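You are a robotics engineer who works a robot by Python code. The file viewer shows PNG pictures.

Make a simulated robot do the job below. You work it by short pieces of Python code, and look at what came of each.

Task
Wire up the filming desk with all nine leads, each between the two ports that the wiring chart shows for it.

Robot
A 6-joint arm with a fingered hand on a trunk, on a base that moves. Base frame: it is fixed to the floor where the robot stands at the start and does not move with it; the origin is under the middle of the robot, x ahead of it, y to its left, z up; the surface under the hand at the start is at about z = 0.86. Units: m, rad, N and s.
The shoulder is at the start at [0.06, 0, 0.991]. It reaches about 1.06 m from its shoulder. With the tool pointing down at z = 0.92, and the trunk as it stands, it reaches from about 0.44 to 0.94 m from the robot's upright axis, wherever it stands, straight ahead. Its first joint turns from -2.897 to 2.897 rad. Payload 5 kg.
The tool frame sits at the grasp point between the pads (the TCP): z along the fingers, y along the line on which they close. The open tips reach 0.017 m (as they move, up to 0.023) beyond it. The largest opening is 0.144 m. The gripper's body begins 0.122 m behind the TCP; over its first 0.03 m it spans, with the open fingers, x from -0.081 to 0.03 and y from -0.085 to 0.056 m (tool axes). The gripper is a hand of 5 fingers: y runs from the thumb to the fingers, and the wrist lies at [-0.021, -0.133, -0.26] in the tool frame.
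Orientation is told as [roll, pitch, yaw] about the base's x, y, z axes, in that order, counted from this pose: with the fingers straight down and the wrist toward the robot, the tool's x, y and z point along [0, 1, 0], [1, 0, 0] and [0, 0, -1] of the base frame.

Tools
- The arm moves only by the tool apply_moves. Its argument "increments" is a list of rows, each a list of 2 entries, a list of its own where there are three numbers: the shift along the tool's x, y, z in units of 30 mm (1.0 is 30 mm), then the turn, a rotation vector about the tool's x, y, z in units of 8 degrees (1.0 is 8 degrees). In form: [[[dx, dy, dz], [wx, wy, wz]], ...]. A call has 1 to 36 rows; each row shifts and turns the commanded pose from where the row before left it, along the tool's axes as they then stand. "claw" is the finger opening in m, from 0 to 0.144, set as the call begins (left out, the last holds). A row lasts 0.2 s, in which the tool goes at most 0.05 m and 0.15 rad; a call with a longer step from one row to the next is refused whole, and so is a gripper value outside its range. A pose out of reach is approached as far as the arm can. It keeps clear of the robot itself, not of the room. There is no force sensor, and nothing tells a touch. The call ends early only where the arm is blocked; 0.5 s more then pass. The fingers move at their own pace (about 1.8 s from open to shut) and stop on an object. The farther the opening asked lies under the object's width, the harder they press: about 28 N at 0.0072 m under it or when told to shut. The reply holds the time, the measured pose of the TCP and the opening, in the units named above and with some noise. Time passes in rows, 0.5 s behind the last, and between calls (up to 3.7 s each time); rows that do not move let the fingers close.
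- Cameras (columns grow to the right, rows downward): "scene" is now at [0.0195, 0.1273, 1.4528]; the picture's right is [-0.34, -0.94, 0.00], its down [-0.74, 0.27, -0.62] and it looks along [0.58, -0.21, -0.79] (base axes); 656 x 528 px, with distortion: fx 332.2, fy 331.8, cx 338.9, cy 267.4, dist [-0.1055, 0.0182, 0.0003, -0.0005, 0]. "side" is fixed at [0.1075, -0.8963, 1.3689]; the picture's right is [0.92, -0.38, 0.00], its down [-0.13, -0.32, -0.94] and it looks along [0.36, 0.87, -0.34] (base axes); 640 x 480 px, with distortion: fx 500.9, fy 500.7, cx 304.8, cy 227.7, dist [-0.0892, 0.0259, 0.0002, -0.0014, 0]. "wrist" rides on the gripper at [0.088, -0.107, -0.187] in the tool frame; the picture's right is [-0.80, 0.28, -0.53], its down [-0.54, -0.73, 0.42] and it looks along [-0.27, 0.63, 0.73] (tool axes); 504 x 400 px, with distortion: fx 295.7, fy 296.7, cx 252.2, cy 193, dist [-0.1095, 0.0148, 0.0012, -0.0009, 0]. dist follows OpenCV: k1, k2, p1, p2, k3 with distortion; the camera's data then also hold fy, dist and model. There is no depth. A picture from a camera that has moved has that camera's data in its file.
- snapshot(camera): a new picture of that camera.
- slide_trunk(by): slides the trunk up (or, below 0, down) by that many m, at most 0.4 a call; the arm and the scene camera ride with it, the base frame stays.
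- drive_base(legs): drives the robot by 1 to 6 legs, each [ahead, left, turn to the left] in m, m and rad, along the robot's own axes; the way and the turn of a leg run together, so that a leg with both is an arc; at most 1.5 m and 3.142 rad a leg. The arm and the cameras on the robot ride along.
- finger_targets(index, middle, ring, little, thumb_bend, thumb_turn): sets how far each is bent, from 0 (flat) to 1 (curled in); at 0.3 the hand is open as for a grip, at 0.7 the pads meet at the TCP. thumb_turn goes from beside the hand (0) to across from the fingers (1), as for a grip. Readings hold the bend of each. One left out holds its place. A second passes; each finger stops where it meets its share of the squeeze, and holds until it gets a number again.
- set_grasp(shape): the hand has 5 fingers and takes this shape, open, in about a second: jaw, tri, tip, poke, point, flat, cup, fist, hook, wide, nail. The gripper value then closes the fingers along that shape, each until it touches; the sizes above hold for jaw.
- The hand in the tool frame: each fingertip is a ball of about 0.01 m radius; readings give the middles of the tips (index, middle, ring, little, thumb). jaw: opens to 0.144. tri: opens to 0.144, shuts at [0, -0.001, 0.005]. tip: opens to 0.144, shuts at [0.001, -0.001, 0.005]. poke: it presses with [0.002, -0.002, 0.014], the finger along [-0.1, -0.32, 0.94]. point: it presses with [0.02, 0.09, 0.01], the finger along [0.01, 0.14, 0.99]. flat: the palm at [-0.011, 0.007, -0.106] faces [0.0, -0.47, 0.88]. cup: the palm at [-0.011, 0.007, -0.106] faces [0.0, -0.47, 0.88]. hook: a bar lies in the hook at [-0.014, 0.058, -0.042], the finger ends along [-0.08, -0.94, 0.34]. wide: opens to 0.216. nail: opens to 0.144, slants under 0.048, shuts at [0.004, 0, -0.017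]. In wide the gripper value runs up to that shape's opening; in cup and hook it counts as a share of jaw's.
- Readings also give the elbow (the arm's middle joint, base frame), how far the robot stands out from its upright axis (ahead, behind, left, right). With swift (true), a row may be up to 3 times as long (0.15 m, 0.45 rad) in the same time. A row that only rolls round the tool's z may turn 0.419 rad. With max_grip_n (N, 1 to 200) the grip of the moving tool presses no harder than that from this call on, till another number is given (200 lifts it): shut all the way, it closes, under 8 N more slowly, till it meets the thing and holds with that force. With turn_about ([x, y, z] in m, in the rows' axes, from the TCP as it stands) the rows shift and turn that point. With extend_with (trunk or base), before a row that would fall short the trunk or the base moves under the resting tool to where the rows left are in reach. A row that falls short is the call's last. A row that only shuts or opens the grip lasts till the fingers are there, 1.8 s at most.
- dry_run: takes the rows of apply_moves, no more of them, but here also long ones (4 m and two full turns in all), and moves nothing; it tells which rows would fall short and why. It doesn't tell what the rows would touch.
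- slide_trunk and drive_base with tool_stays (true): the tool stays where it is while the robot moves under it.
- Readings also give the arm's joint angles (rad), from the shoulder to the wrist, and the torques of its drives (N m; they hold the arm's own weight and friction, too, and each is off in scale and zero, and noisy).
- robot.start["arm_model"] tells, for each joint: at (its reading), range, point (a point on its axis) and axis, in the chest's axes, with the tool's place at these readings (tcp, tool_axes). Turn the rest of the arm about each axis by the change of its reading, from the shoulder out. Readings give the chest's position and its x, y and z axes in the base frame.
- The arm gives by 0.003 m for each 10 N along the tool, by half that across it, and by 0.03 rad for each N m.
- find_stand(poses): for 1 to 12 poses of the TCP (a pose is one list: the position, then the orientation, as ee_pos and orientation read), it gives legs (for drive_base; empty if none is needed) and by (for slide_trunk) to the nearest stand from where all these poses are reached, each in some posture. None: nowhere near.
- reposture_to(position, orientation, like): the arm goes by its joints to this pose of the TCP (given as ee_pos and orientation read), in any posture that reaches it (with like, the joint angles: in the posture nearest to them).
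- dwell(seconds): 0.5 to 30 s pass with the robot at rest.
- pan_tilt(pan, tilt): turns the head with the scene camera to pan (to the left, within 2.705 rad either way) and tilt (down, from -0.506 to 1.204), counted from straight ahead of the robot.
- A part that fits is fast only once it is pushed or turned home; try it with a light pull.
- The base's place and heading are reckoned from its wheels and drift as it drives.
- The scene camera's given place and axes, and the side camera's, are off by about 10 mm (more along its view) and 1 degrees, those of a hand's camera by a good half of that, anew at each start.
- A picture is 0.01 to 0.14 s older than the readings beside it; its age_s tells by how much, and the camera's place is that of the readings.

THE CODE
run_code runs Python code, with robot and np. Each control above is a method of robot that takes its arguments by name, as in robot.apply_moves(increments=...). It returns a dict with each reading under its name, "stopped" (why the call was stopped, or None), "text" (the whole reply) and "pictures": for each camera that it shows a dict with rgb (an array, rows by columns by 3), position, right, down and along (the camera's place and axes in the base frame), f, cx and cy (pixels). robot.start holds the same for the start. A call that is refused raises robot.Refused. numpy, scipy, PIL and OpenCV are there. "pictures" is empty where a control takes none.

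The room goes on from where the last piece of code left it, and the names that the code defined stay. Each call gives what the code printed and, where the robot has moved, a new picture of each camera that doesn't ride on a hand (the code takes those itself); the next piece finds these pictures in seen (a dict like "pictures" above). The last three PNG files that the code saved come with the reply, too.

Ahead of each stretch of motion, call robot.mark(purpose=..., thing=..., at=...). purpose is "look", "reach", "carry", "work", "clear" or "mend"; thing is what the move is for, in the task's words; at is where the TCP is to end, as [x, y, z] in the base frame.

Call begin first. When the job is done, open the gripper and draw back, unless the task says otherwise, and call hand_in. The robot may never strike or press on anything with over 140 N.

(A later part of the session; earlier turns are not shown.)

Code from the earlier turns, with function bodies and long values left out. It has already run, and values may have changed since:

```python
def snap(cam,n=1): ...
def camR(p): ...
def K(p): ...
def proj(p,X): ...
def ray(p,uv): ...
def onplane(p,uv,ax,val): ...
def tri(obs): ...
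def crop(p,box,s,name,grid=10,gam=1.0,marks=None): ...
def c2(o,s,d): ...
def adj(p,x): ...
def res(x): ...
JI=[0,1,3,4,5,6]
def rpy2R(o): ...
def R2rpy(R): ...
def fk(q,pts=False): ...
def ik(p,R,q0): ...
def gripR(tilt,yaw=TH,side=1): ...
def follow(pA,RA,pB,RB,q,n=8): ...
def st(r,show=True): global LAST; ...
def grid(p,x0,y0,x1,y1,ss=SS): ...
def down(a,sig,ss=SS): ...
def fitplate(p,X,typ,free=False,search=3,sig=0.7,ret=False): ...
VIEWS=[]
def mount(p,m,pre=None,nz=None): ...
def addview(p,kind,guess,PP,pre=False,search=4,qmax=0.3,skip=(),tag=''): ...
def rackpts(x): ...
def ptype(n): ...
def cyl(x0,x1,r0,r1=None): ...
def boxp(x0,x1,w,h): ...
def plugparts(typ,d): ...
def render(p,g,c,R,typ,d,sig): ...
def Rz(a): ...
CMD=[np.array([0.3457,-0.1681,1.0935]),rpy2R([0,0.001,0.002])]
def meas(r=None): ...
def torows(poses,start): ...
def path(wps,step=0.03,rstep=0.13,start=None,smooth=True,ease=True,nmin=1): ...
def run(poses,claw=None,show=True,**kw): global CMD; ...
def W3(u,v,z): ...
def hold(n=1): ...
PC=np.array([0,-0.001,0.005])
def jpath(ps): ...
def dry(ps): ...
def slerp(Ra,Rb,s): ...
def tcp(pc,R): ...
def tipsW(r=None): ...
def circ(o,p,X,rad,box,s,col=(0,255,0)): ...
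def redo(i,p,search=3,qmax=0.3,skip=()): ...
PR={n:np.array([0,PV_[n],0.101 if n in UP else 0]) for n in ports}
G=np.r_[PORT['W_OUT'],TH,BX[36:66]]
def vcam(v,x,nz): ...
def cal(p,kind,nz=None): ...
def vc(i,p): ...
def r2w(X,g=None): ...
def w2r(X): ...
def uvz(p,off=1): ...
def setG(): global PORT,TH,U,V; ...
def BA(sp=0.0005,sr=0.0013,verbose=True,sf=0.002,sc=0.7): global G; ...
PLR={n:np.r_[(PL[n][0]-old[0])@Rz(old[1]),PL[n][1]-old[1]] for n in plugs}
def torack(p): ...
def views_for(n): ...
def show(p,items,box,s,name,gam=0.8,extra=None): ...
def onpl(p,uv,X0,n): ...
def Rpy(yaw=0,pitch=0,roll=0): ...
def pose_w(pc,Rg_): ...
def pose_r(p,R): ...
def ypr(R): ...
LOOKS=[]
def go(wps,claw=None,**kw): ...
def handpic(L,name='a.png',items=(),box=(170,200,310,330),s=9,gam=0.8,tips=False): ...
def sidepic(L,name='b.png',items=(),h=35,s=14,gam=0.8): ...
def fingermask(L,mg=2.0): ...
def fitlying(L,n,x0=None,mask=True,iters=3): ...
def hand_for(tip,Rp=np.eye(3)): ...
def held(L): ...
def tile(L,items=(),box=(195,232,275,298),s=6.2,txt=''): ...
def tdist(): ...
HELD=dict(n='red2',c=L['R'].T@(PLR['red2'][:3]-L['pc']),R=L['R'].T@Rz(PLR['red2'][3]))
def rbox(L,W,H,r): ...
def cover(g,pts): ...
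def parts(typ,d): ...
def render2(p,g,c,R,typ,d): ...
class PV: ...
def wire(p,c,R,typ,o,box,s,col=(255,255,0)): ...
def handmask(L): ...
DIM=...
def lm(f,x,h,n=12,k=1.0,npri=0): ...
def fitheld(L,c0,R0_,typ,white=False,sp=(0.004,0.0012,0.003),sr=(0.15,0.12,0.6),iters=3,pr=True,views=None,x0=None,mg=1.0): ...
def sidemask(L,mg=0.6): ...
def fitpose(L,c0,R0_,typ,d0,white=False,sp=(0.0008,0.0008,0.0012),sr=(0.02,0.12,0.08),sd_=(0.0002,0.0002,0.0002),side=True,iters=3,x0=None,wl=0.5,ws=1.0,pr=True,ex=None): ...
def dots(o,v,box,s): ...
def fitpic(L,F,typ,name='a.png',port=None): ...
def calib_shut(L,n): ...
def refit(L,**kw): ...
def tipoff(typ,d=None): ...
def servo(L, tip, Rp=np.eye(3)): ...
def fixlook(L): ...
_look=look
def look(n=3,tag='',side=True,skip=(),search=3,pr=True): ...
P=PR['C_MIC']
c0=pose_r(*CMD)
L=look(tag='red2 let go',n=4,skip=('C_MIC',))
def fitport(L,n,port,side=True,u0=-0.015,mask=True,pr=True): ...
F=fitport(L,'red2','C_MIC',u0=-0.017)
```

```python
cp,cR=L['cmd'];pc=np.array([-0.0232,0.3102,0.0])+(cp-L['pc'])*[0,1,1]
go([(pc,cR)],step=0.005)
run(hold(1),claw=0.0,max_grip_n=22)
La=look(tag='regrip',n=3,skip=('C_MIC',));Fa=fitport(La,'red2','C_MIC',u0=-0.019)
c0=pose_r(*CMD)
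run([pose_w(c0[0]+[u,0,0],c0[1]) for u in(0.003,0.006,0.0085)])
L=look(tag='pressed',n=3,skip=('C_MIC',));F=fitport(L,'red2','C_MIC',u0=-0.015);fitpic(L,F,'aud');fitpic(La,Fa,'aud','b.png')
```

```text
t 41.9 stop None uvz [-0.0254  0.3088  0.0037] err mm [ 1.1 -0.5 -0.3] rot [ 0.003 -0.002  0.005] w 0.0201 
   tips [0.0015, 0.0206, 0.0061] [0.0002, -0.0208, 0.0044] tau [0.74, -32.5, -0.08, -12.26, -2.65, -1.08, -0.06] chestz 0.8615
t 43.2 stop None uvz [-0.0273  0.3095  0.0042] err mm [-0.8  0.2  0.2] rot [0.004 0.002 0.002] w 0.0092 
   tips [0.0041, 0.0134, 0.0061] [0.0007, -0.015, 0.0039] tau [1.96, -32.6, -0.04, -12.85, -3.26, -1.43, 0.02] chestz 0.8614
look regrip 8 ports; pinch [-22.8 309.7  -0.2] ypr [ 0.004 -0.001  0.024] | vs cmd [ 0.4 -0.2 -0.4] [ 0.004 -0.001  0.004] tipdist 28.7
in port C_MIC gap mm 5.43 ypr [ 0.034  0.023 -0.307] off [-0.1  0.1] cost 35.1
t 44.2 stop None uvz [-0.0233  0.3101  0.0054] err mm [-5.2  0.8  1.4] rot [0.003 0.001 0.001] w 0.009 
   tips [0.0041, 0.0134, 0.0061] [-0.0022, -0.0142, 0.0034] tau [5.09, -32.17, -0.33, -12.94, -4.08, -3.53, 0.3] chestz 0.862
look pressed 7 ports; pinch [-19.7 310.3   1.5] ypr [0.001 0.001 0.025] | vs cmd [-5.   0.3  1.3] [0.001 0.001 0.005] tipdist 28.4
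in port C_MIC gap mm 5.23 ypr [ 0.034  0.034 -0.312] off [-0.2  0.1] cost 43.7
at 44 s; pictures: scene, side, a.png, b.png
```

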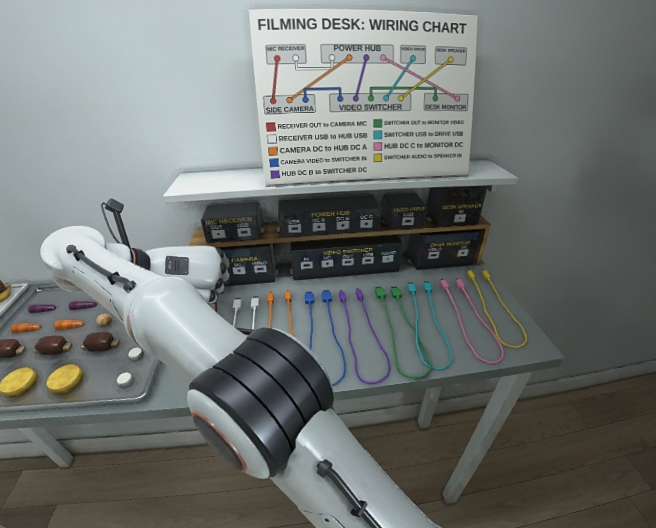

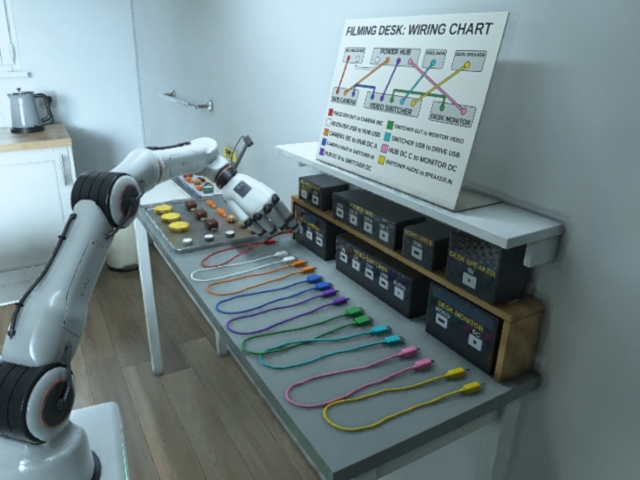

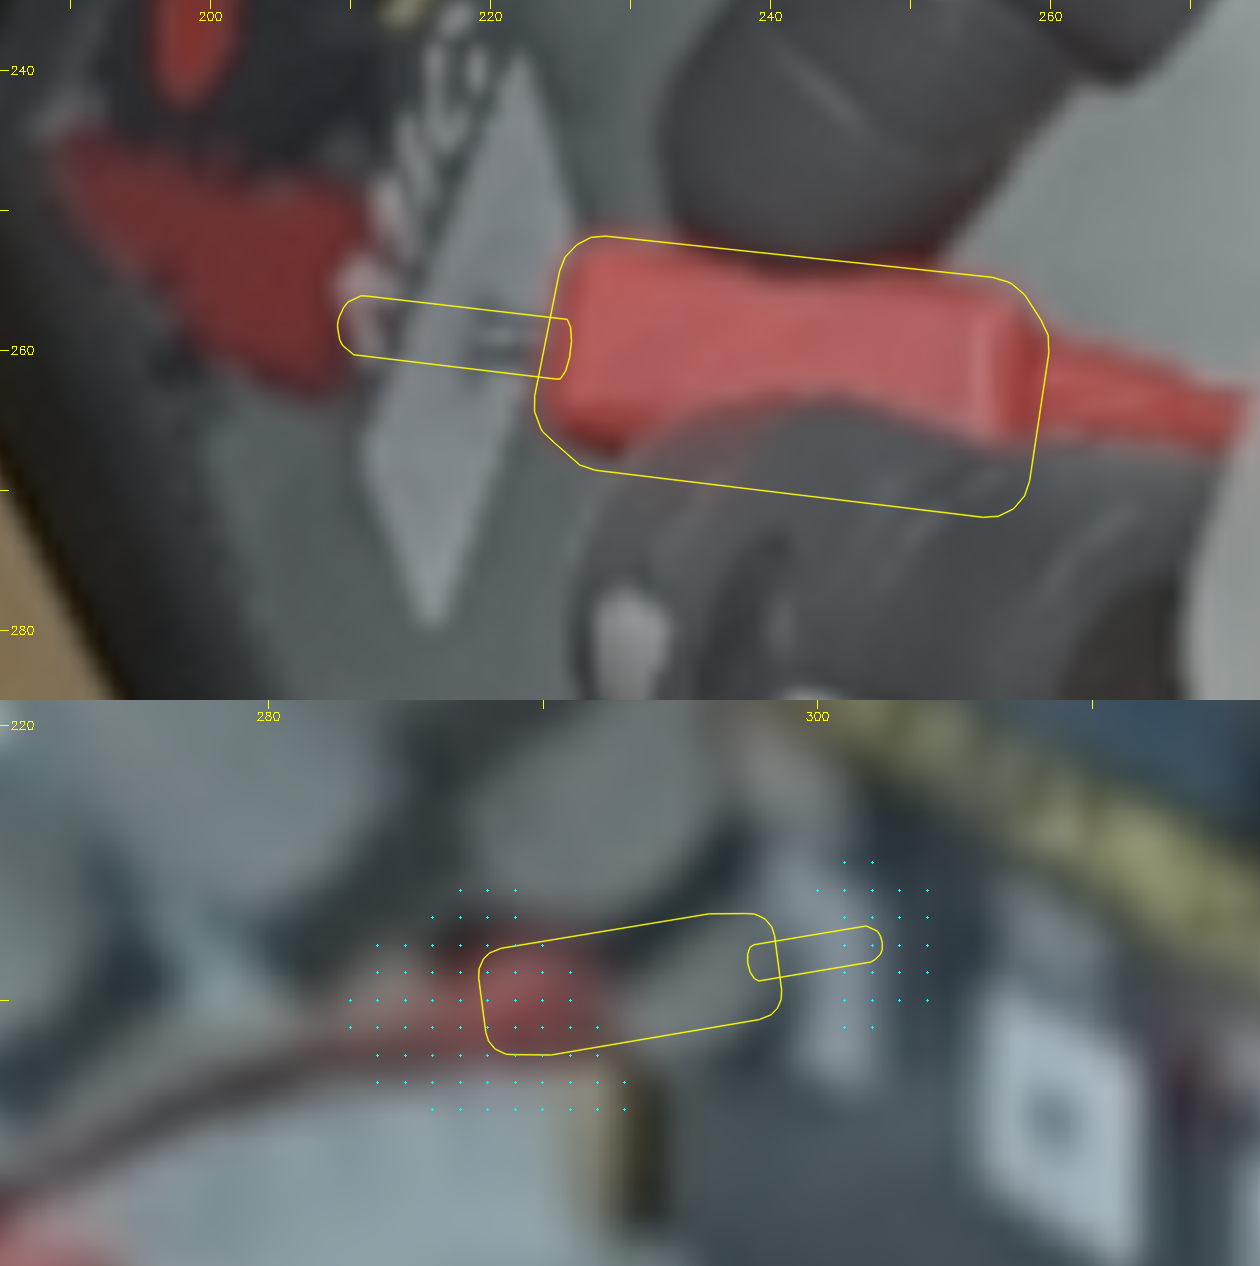

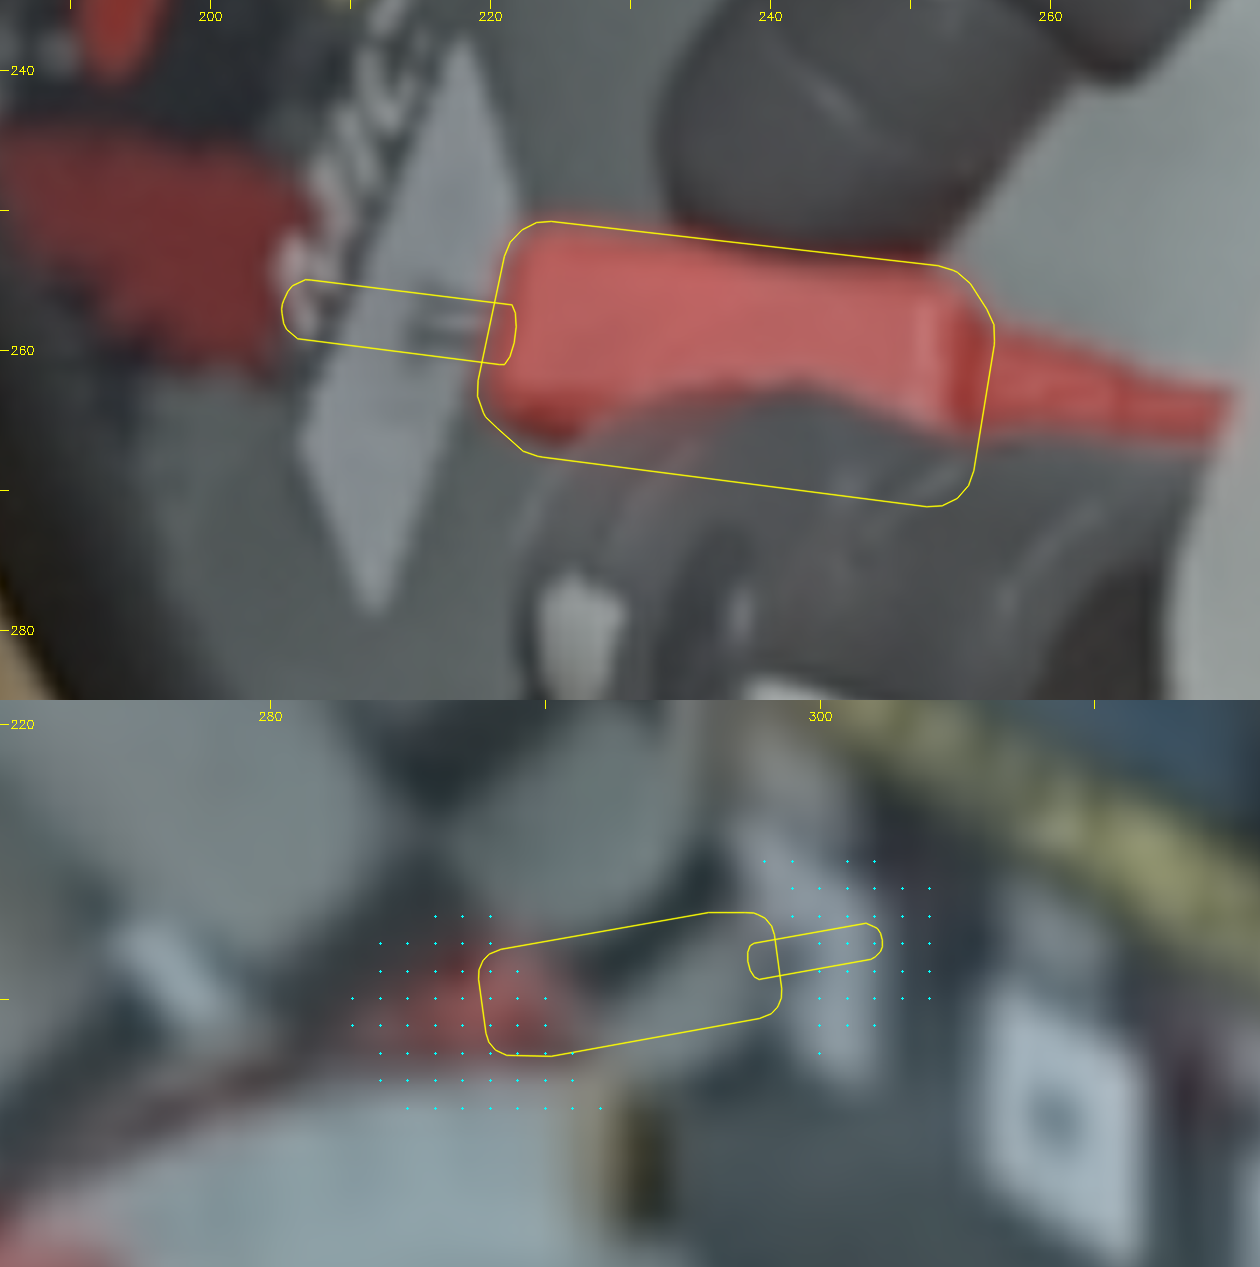

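```python
c0=pose_r(*CMD)
run([pose_w(c0[0]+np.array(d)/1000,c0[1]) for d in((0.5,0.8,-1.5),(1.5,0.8,-2),(3,0.8,-2))],claw=0.0,max_grip_n=30)
L=look(tag='pressed2',n=3,skip=('C_MIC',));F=fitport(L,'red2','C_MIC',u0=-0.017);fitpic(L,F,'aud')
```

```text
t 45.3 stop None uvz [-0.02    0.3107  0.0062] err mm [-4.9  0.6  4.2] rot [-0.004  0.003 -0.003] w 0.0084 
   tips [0.0005, 0.013, 0.0047] [-0.0022, -0.0142, 0.0034] tau [4.81, -28.99, -0.38, -12.1, -3.19, -3.22, 0.11] chestz 0.862
look pressed2 7 ports; pinch [-17.2 311.4   1.4] ypr [-0.002  0.003  0.017] | vs cmd [-5.5  0.6  3.2] [-0.002  0.003 -0.003] tipdist 27.4
in port C_MIC gap mm 3.76 ypr [-0.025  0.014 -0.305] off [ 0.3 -0.2] cost 75.0
at 45 s; pictures: scene, side, a.png
```

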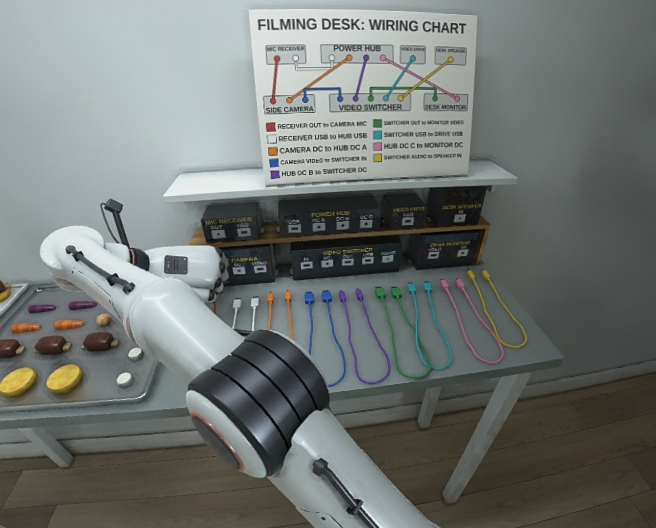

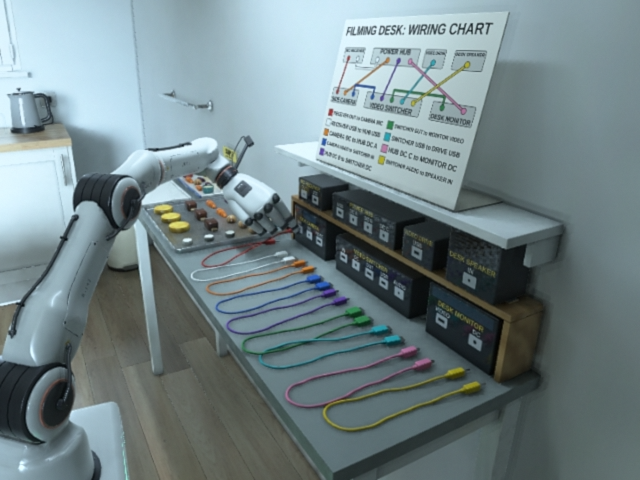

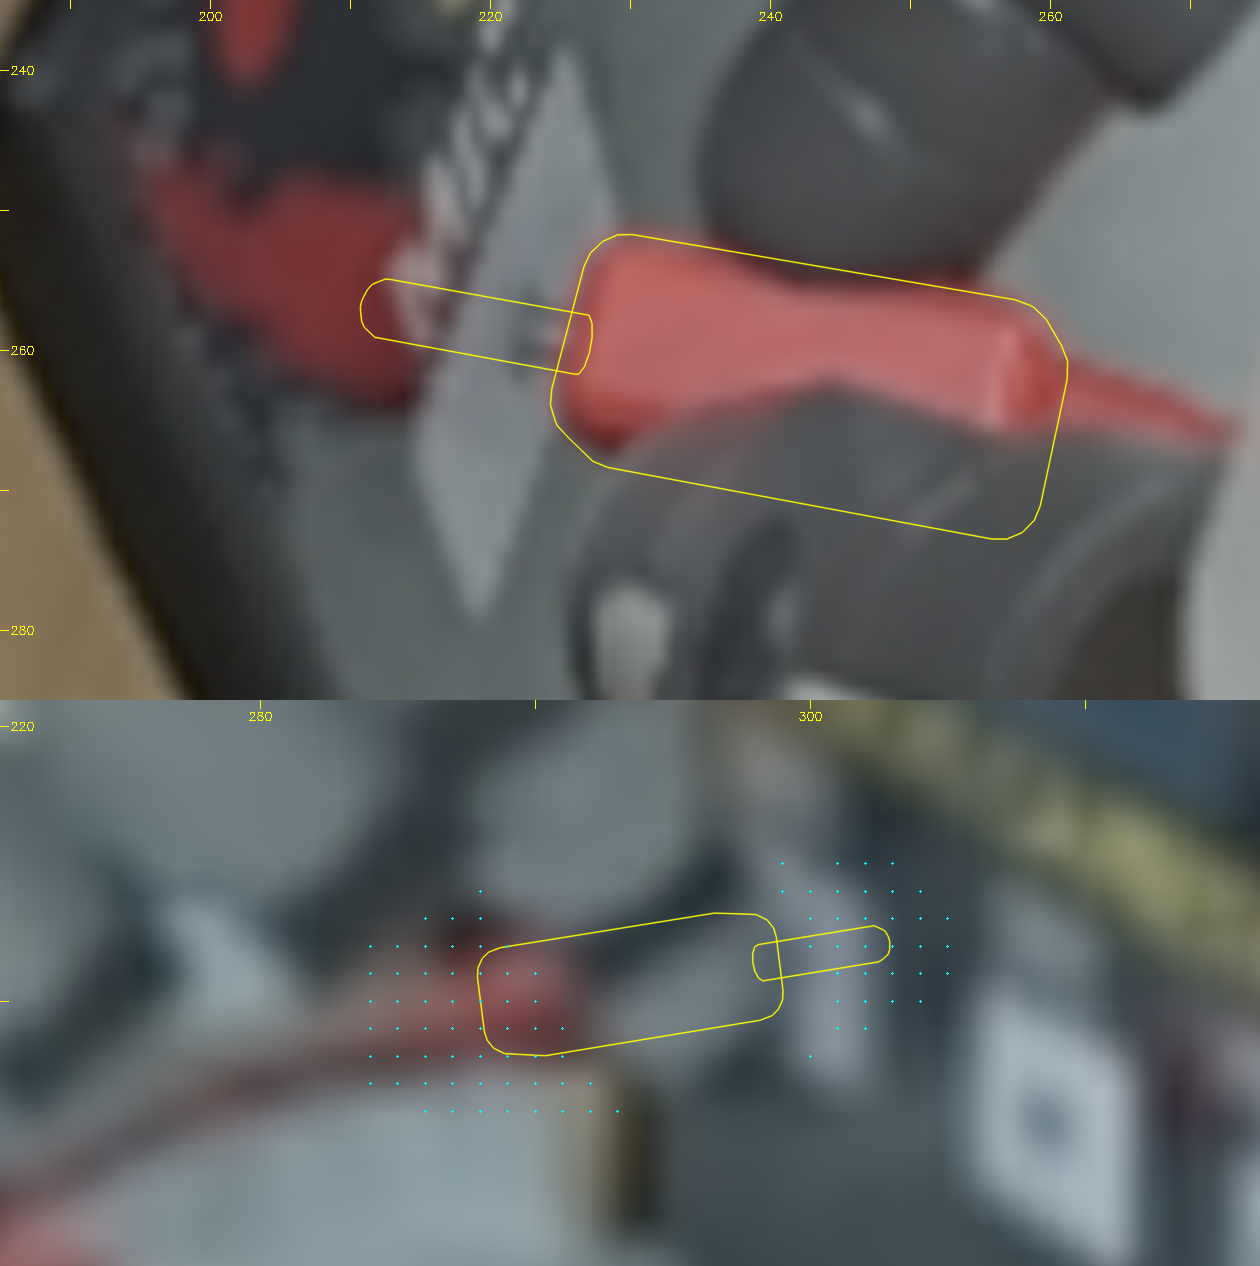

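```python
def jacv(q):
    p,R=fk(q);J=[]
    for j in JI:
        q2=np.array(q,float);q2[j]+=1e-5;J.append((fk(q2)[0]+fk(q2)[1]@PC-p-R@PC)/1e-5)
    return np.array(J)
def force(r=None,ref=None):
    r=LAST if r is None else r;ref=FREE if ref is None else ref
    dt=(np.array(r['joint torques'])-np.array(ref['joint torques']))[JI];w=1/np.array([0.7,1.3,0.7,0.22,0.22,0.12])
    f=np.linalg.lstsq(jacv(r['joint angles'])*w[:,None],dt*w,rcond=None)[0];return (f@Rz(G[3])).round(1)
FREE=[l for l in LOOKS if l['tag']=='red2 let go'][0]['r']
for l in LOOKS[-8:]: print(l['tag'],force(l['r']))
c0=pose_r(*CMD)
run([pose_w(c0[0]+np.array(d)/1000,c0[1]) for d in((1.5,-0.3,1),(3.2,-0.3,1),(5,-0.3,1))])
L=look(tag='pressed3',n=3,skip=('C_MIC',));print(force());F=fitport(L,'red2','C_MIC',u0=-0.015);fitpic(L,F,'aud')
```

```text
red2 pre [ 0.4  0.5 -0.4]
red2 near [ 0.8 -0.4 -0.7]
red2 in5 [ 3.5  0.5 -0.9]
red2 home? [ 2.8 -0.2 -3.2]
red2 let go [0. 0. 0.]
regrip [ 2.1 -0.6  0.4]
pressed [13.3  0.8 -2.1]
pressed2 [13.3  1.4 -5.5]
t 46.1 stop None uvz [-0.0175  0.3117  0.0076] err mm [-7.4  1.9  4.6] rot [-0.002  0.004 -0.003] w 0.0084 
   tips [0.0005, 0.013, 0.0047] [-0.0022, -0.0142, 0.0034] tau [7.08, -28.9, 0.02, -12.79, -4.12, -4.14, 0.25] chestz 0.862
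look pressed3 6 ports; pinch [-13.4 311.6   2.2] ypr [-0.001  0.005  0.018] | vs cmd [-6.7  1.1  2.9] [-0.001  0.005 -0.002] tipdist 27.4
[18.6  0.6 -5.2]
in port C_MIC gap mm 0.49 ypr [-0.024  0.024 -0.313] off [ 0.4 -0.2] cost 75.3
at 46 s; pictures: scene, side, a.png
```

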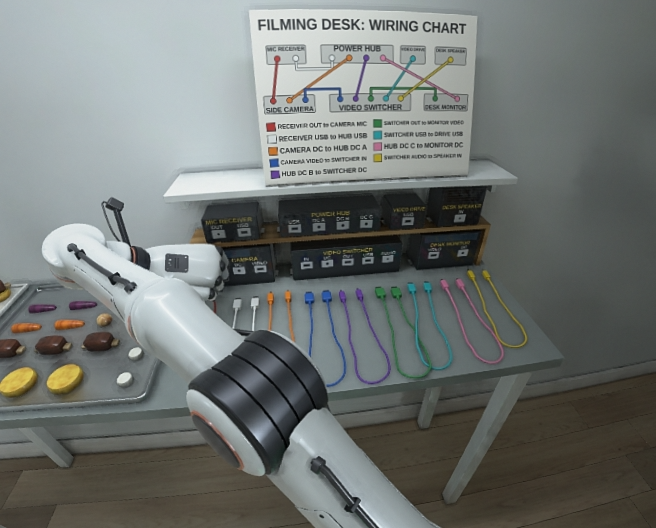

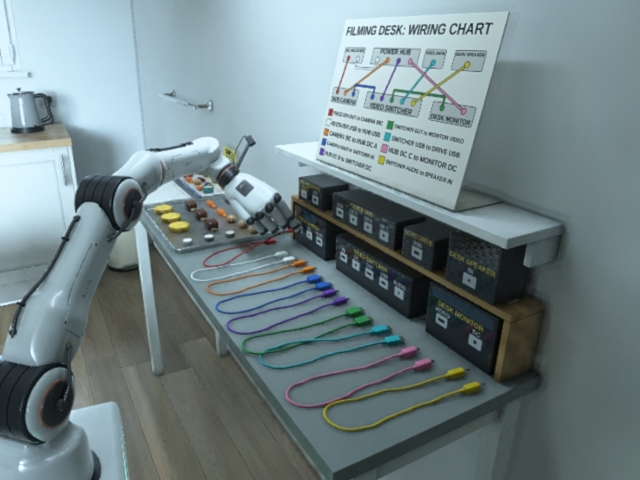

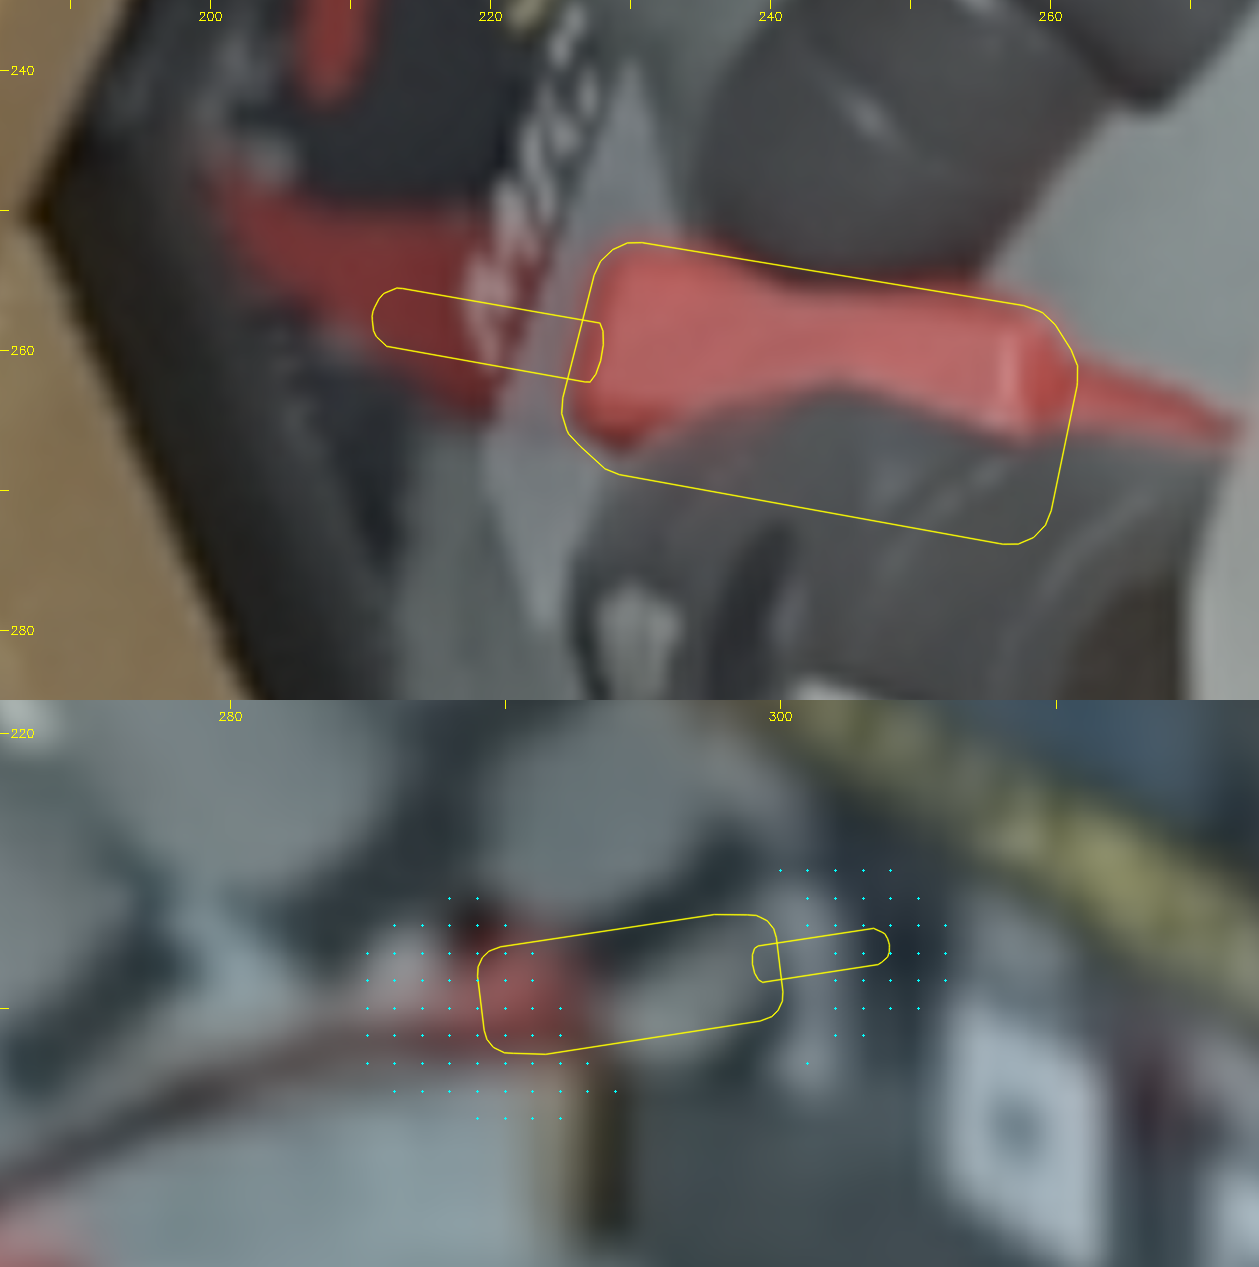

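```python
c0=pose_r(*CMD)
run([pose_w(c0[0]+np.array([2,0,0.5])/1000,c0[1])])
La=look(tag='pressed4',n=3,skip=('C_MIC',));print(force());Fa=fitport(La,'red2','C_MIC',u0=-0.0145)
c0=pose_r(*CMD)
run([pose_w(c0[0]+np.array(d)/1000,c0[1]) for d in((-4,0,0.5),(-8,0,1),(-12,0,1.5))])
L=look(tag='pull',n=3,skip=('C_MIC',));print(force());F=fitport(L,'red2','C_MIC',u0=-0.0145);fitpic(L,F,'aud')
```

```text
t 46.6 stop None uvz [-0.0158  0.3115  0.0071] err mm [-7.7  1.7  3.6] rot [-0.     0.007 -0.007] w 0.0081 
   tips [0.0005, 0.013, 0.0047] [-0.0041, -0.0143, 0.0028] tau [8.27, -29.14, -0.63, -12.54, -4.55, -4.59, 0.3] chestz 0.8609
look pressed4 3 ports; pinch [-11.9 311.1   2.3] ypr [-0.004  0.003  0.018] | vs cmd [-7.2  0.6  2.5] [-0.004  0.003 -0.002] tipdist 27.7
[21.2  0.1 -5.3]
in port C_MIC gap mm 0.59 ypr [-0.006  0.017 -0.304] off [ 0.3 -0.2] cost 74.1
t 47.5 stop None uvz [-0.018   0.3094  0.0069] err mm [ 2.  -0.4  1.9] rot [-0.003 -0.001 -0.   ] w 0.0078 
   tips [0.0009, 0.0119, 0.0049] [-0.0022, -0.014, 0.0031] tau [1.85, -31.21, -0.29, -10.09, -1.85, 0.4, -0.27] chestz 0.8619
look pull 6 ports; pinch [-14.5 310.5   2.7] ypr [ 0.001 -0.001  0.017] | vs cmd [2.2 0.1 1.4] [ 0.001 -0.001 -0.003] tipdist 26.1
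[-4.4 -3.8 -2.9]
in port C_MIC gap mm 0.79 ypr [ 0.008  0.003 -0.298] off [ 0.2 -0.2] cost 65.9
at 47 s; pictures: scene, side, a.png
```

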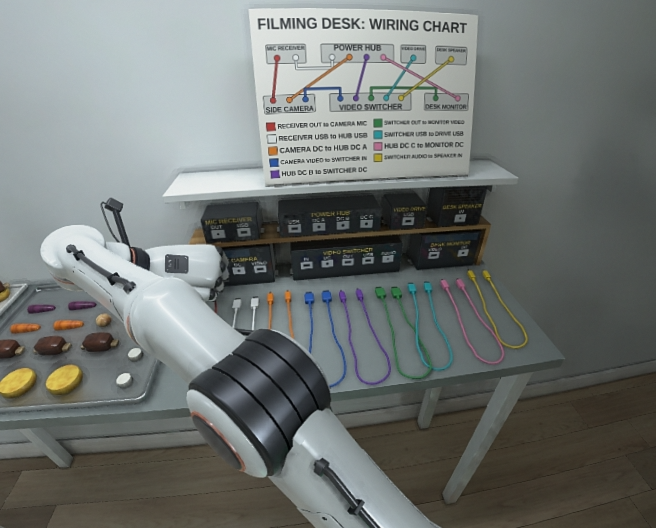

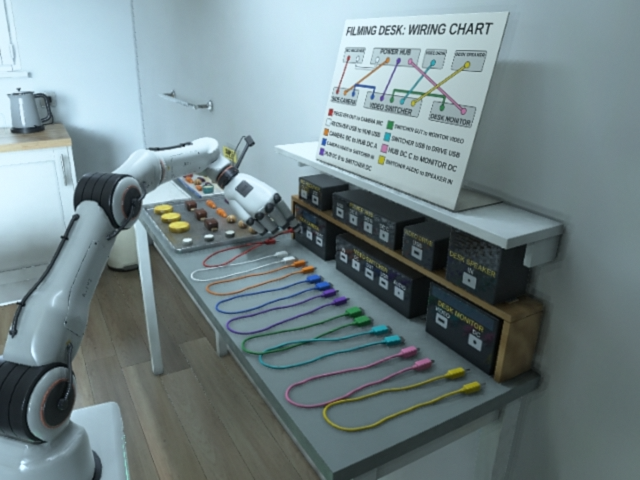

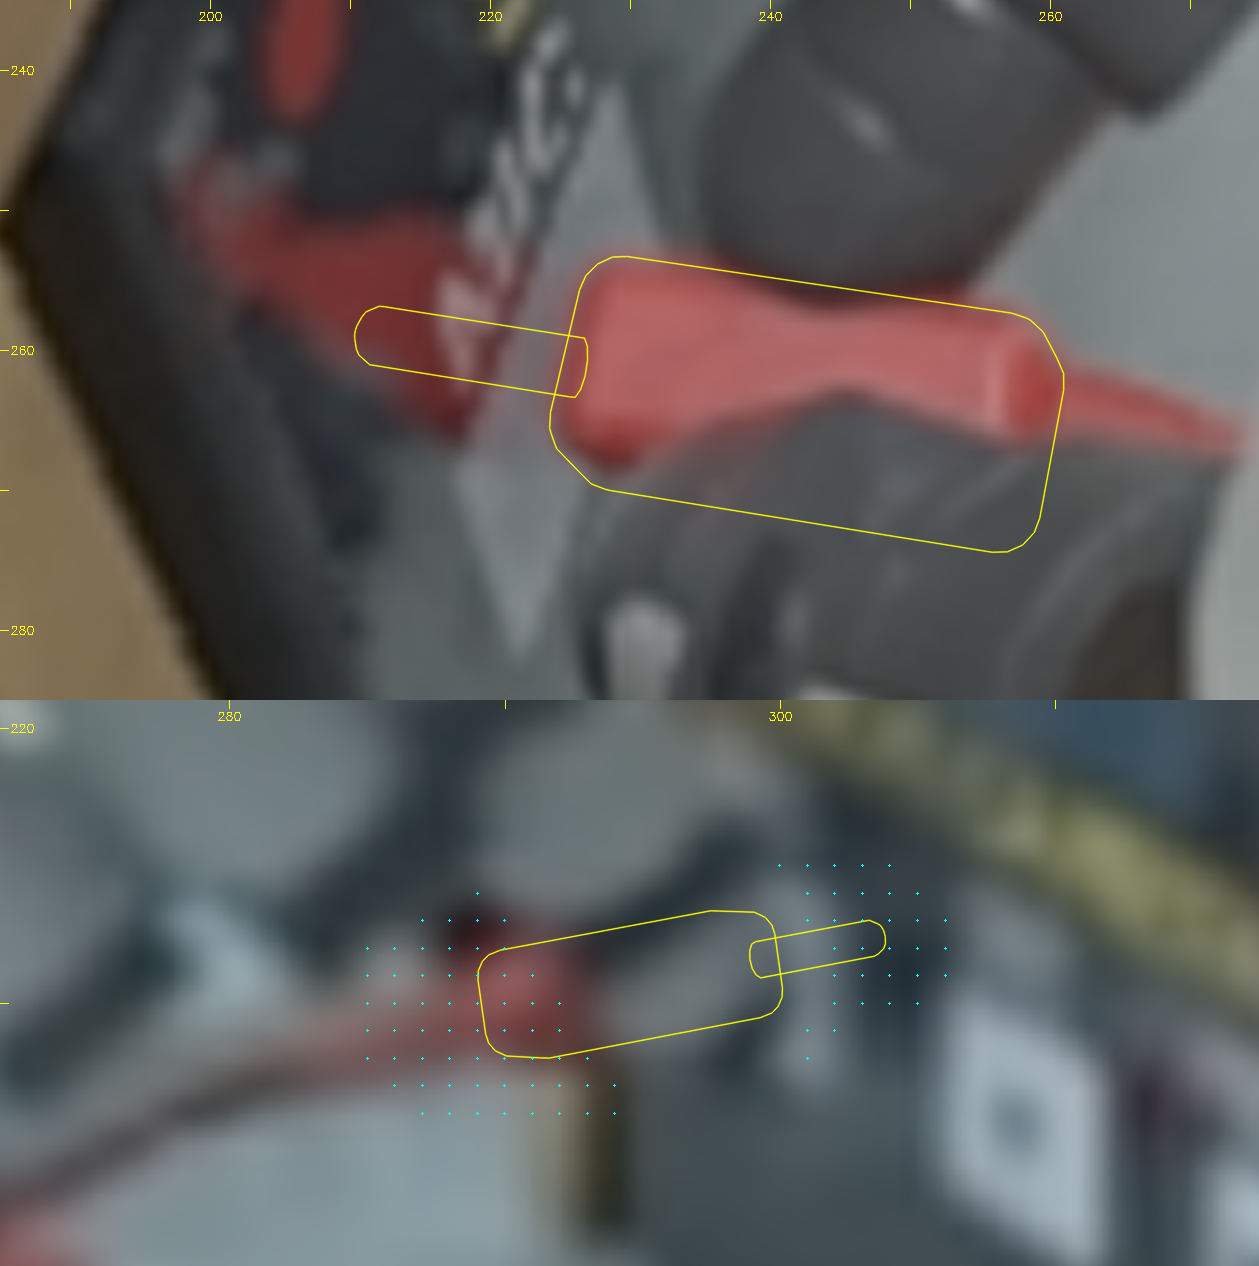

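```python
DONE={'C_MIC':'red2'}
def hov(n,z,du=-0.003,dv=0.0,roll=0.05,pitch=0.0,yaw=None):
    y=PLR[n][3] if yaw is None else yaw;pc=PLR[n][:3]+Rz(y)@[du,dv,0];pc[2]=z;return pc,Rpy(y,pitch,roll)
c0=pose_r(*CMD)
robot.mark(purpose='clear',thing='red lead, first plug',at=pose_w(c0[0]+[-0.025,0,0.03],c0[1])[0].tolist())
run(hold(1),claw=0.021)
H=hov('or1',-0.012)
robot.mark(purpose='reach',thing='orange lead, left plug',at=pose_w(*H)[0].tolist())
go([(c0[0]+[-0.022,0,0.028],c0[1]),(np.array([-0.068,0.215,0.02]),H[1]),H],step=0.022)
L=look(tag='or1 hover',skip=('C_MIC',));FREE=LAST
crop(L['cam'],(100,100,400,400),4.5,'a.png',gam=0.8,grid=20)
crop(L['side'],(170,190,330,290),9,'b.png',gam=0.8);
```

```text
t 49.0 stop None uvz [-0.0197  0.3102  0.0047] err mm [ 0.3  0.4 -0.3] rot [-0.004  0.002 -0.   ] w 0.0238 
   tips [0.0011, 0.0209, 0.006] [-0.0009, -0.0219, 0.0039] tau [0.86, -33.04, -0.13, -12.48, -2.73, -1.22, -0.07] chestz 0.862
t 51.4 stop None uvz [-0.074   0.1896 -0.0069] err mm [-1.   1.6  1.4] rot [ 0.001 -0.     0.005] w 0.0239 
   tips [0.0011, 0.0209, 0.006] [-0.0009, -0.0219, 0.0039] tau [0.72, -23.91, -0.2, -12.54, -2.61, -0.42, -0.07] chestz 0.8605
look or1 hover 14 ports; pinch [-70.1 189.4 -11.7] ypr [0.033 0.001 0.05 ] | vs cmd [-0.5  0.5  0.3] [ 0.005  0.001 -0.   ] tipdist 42.9
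at 51 s; pictures: scene, side, a.png, b.png
```

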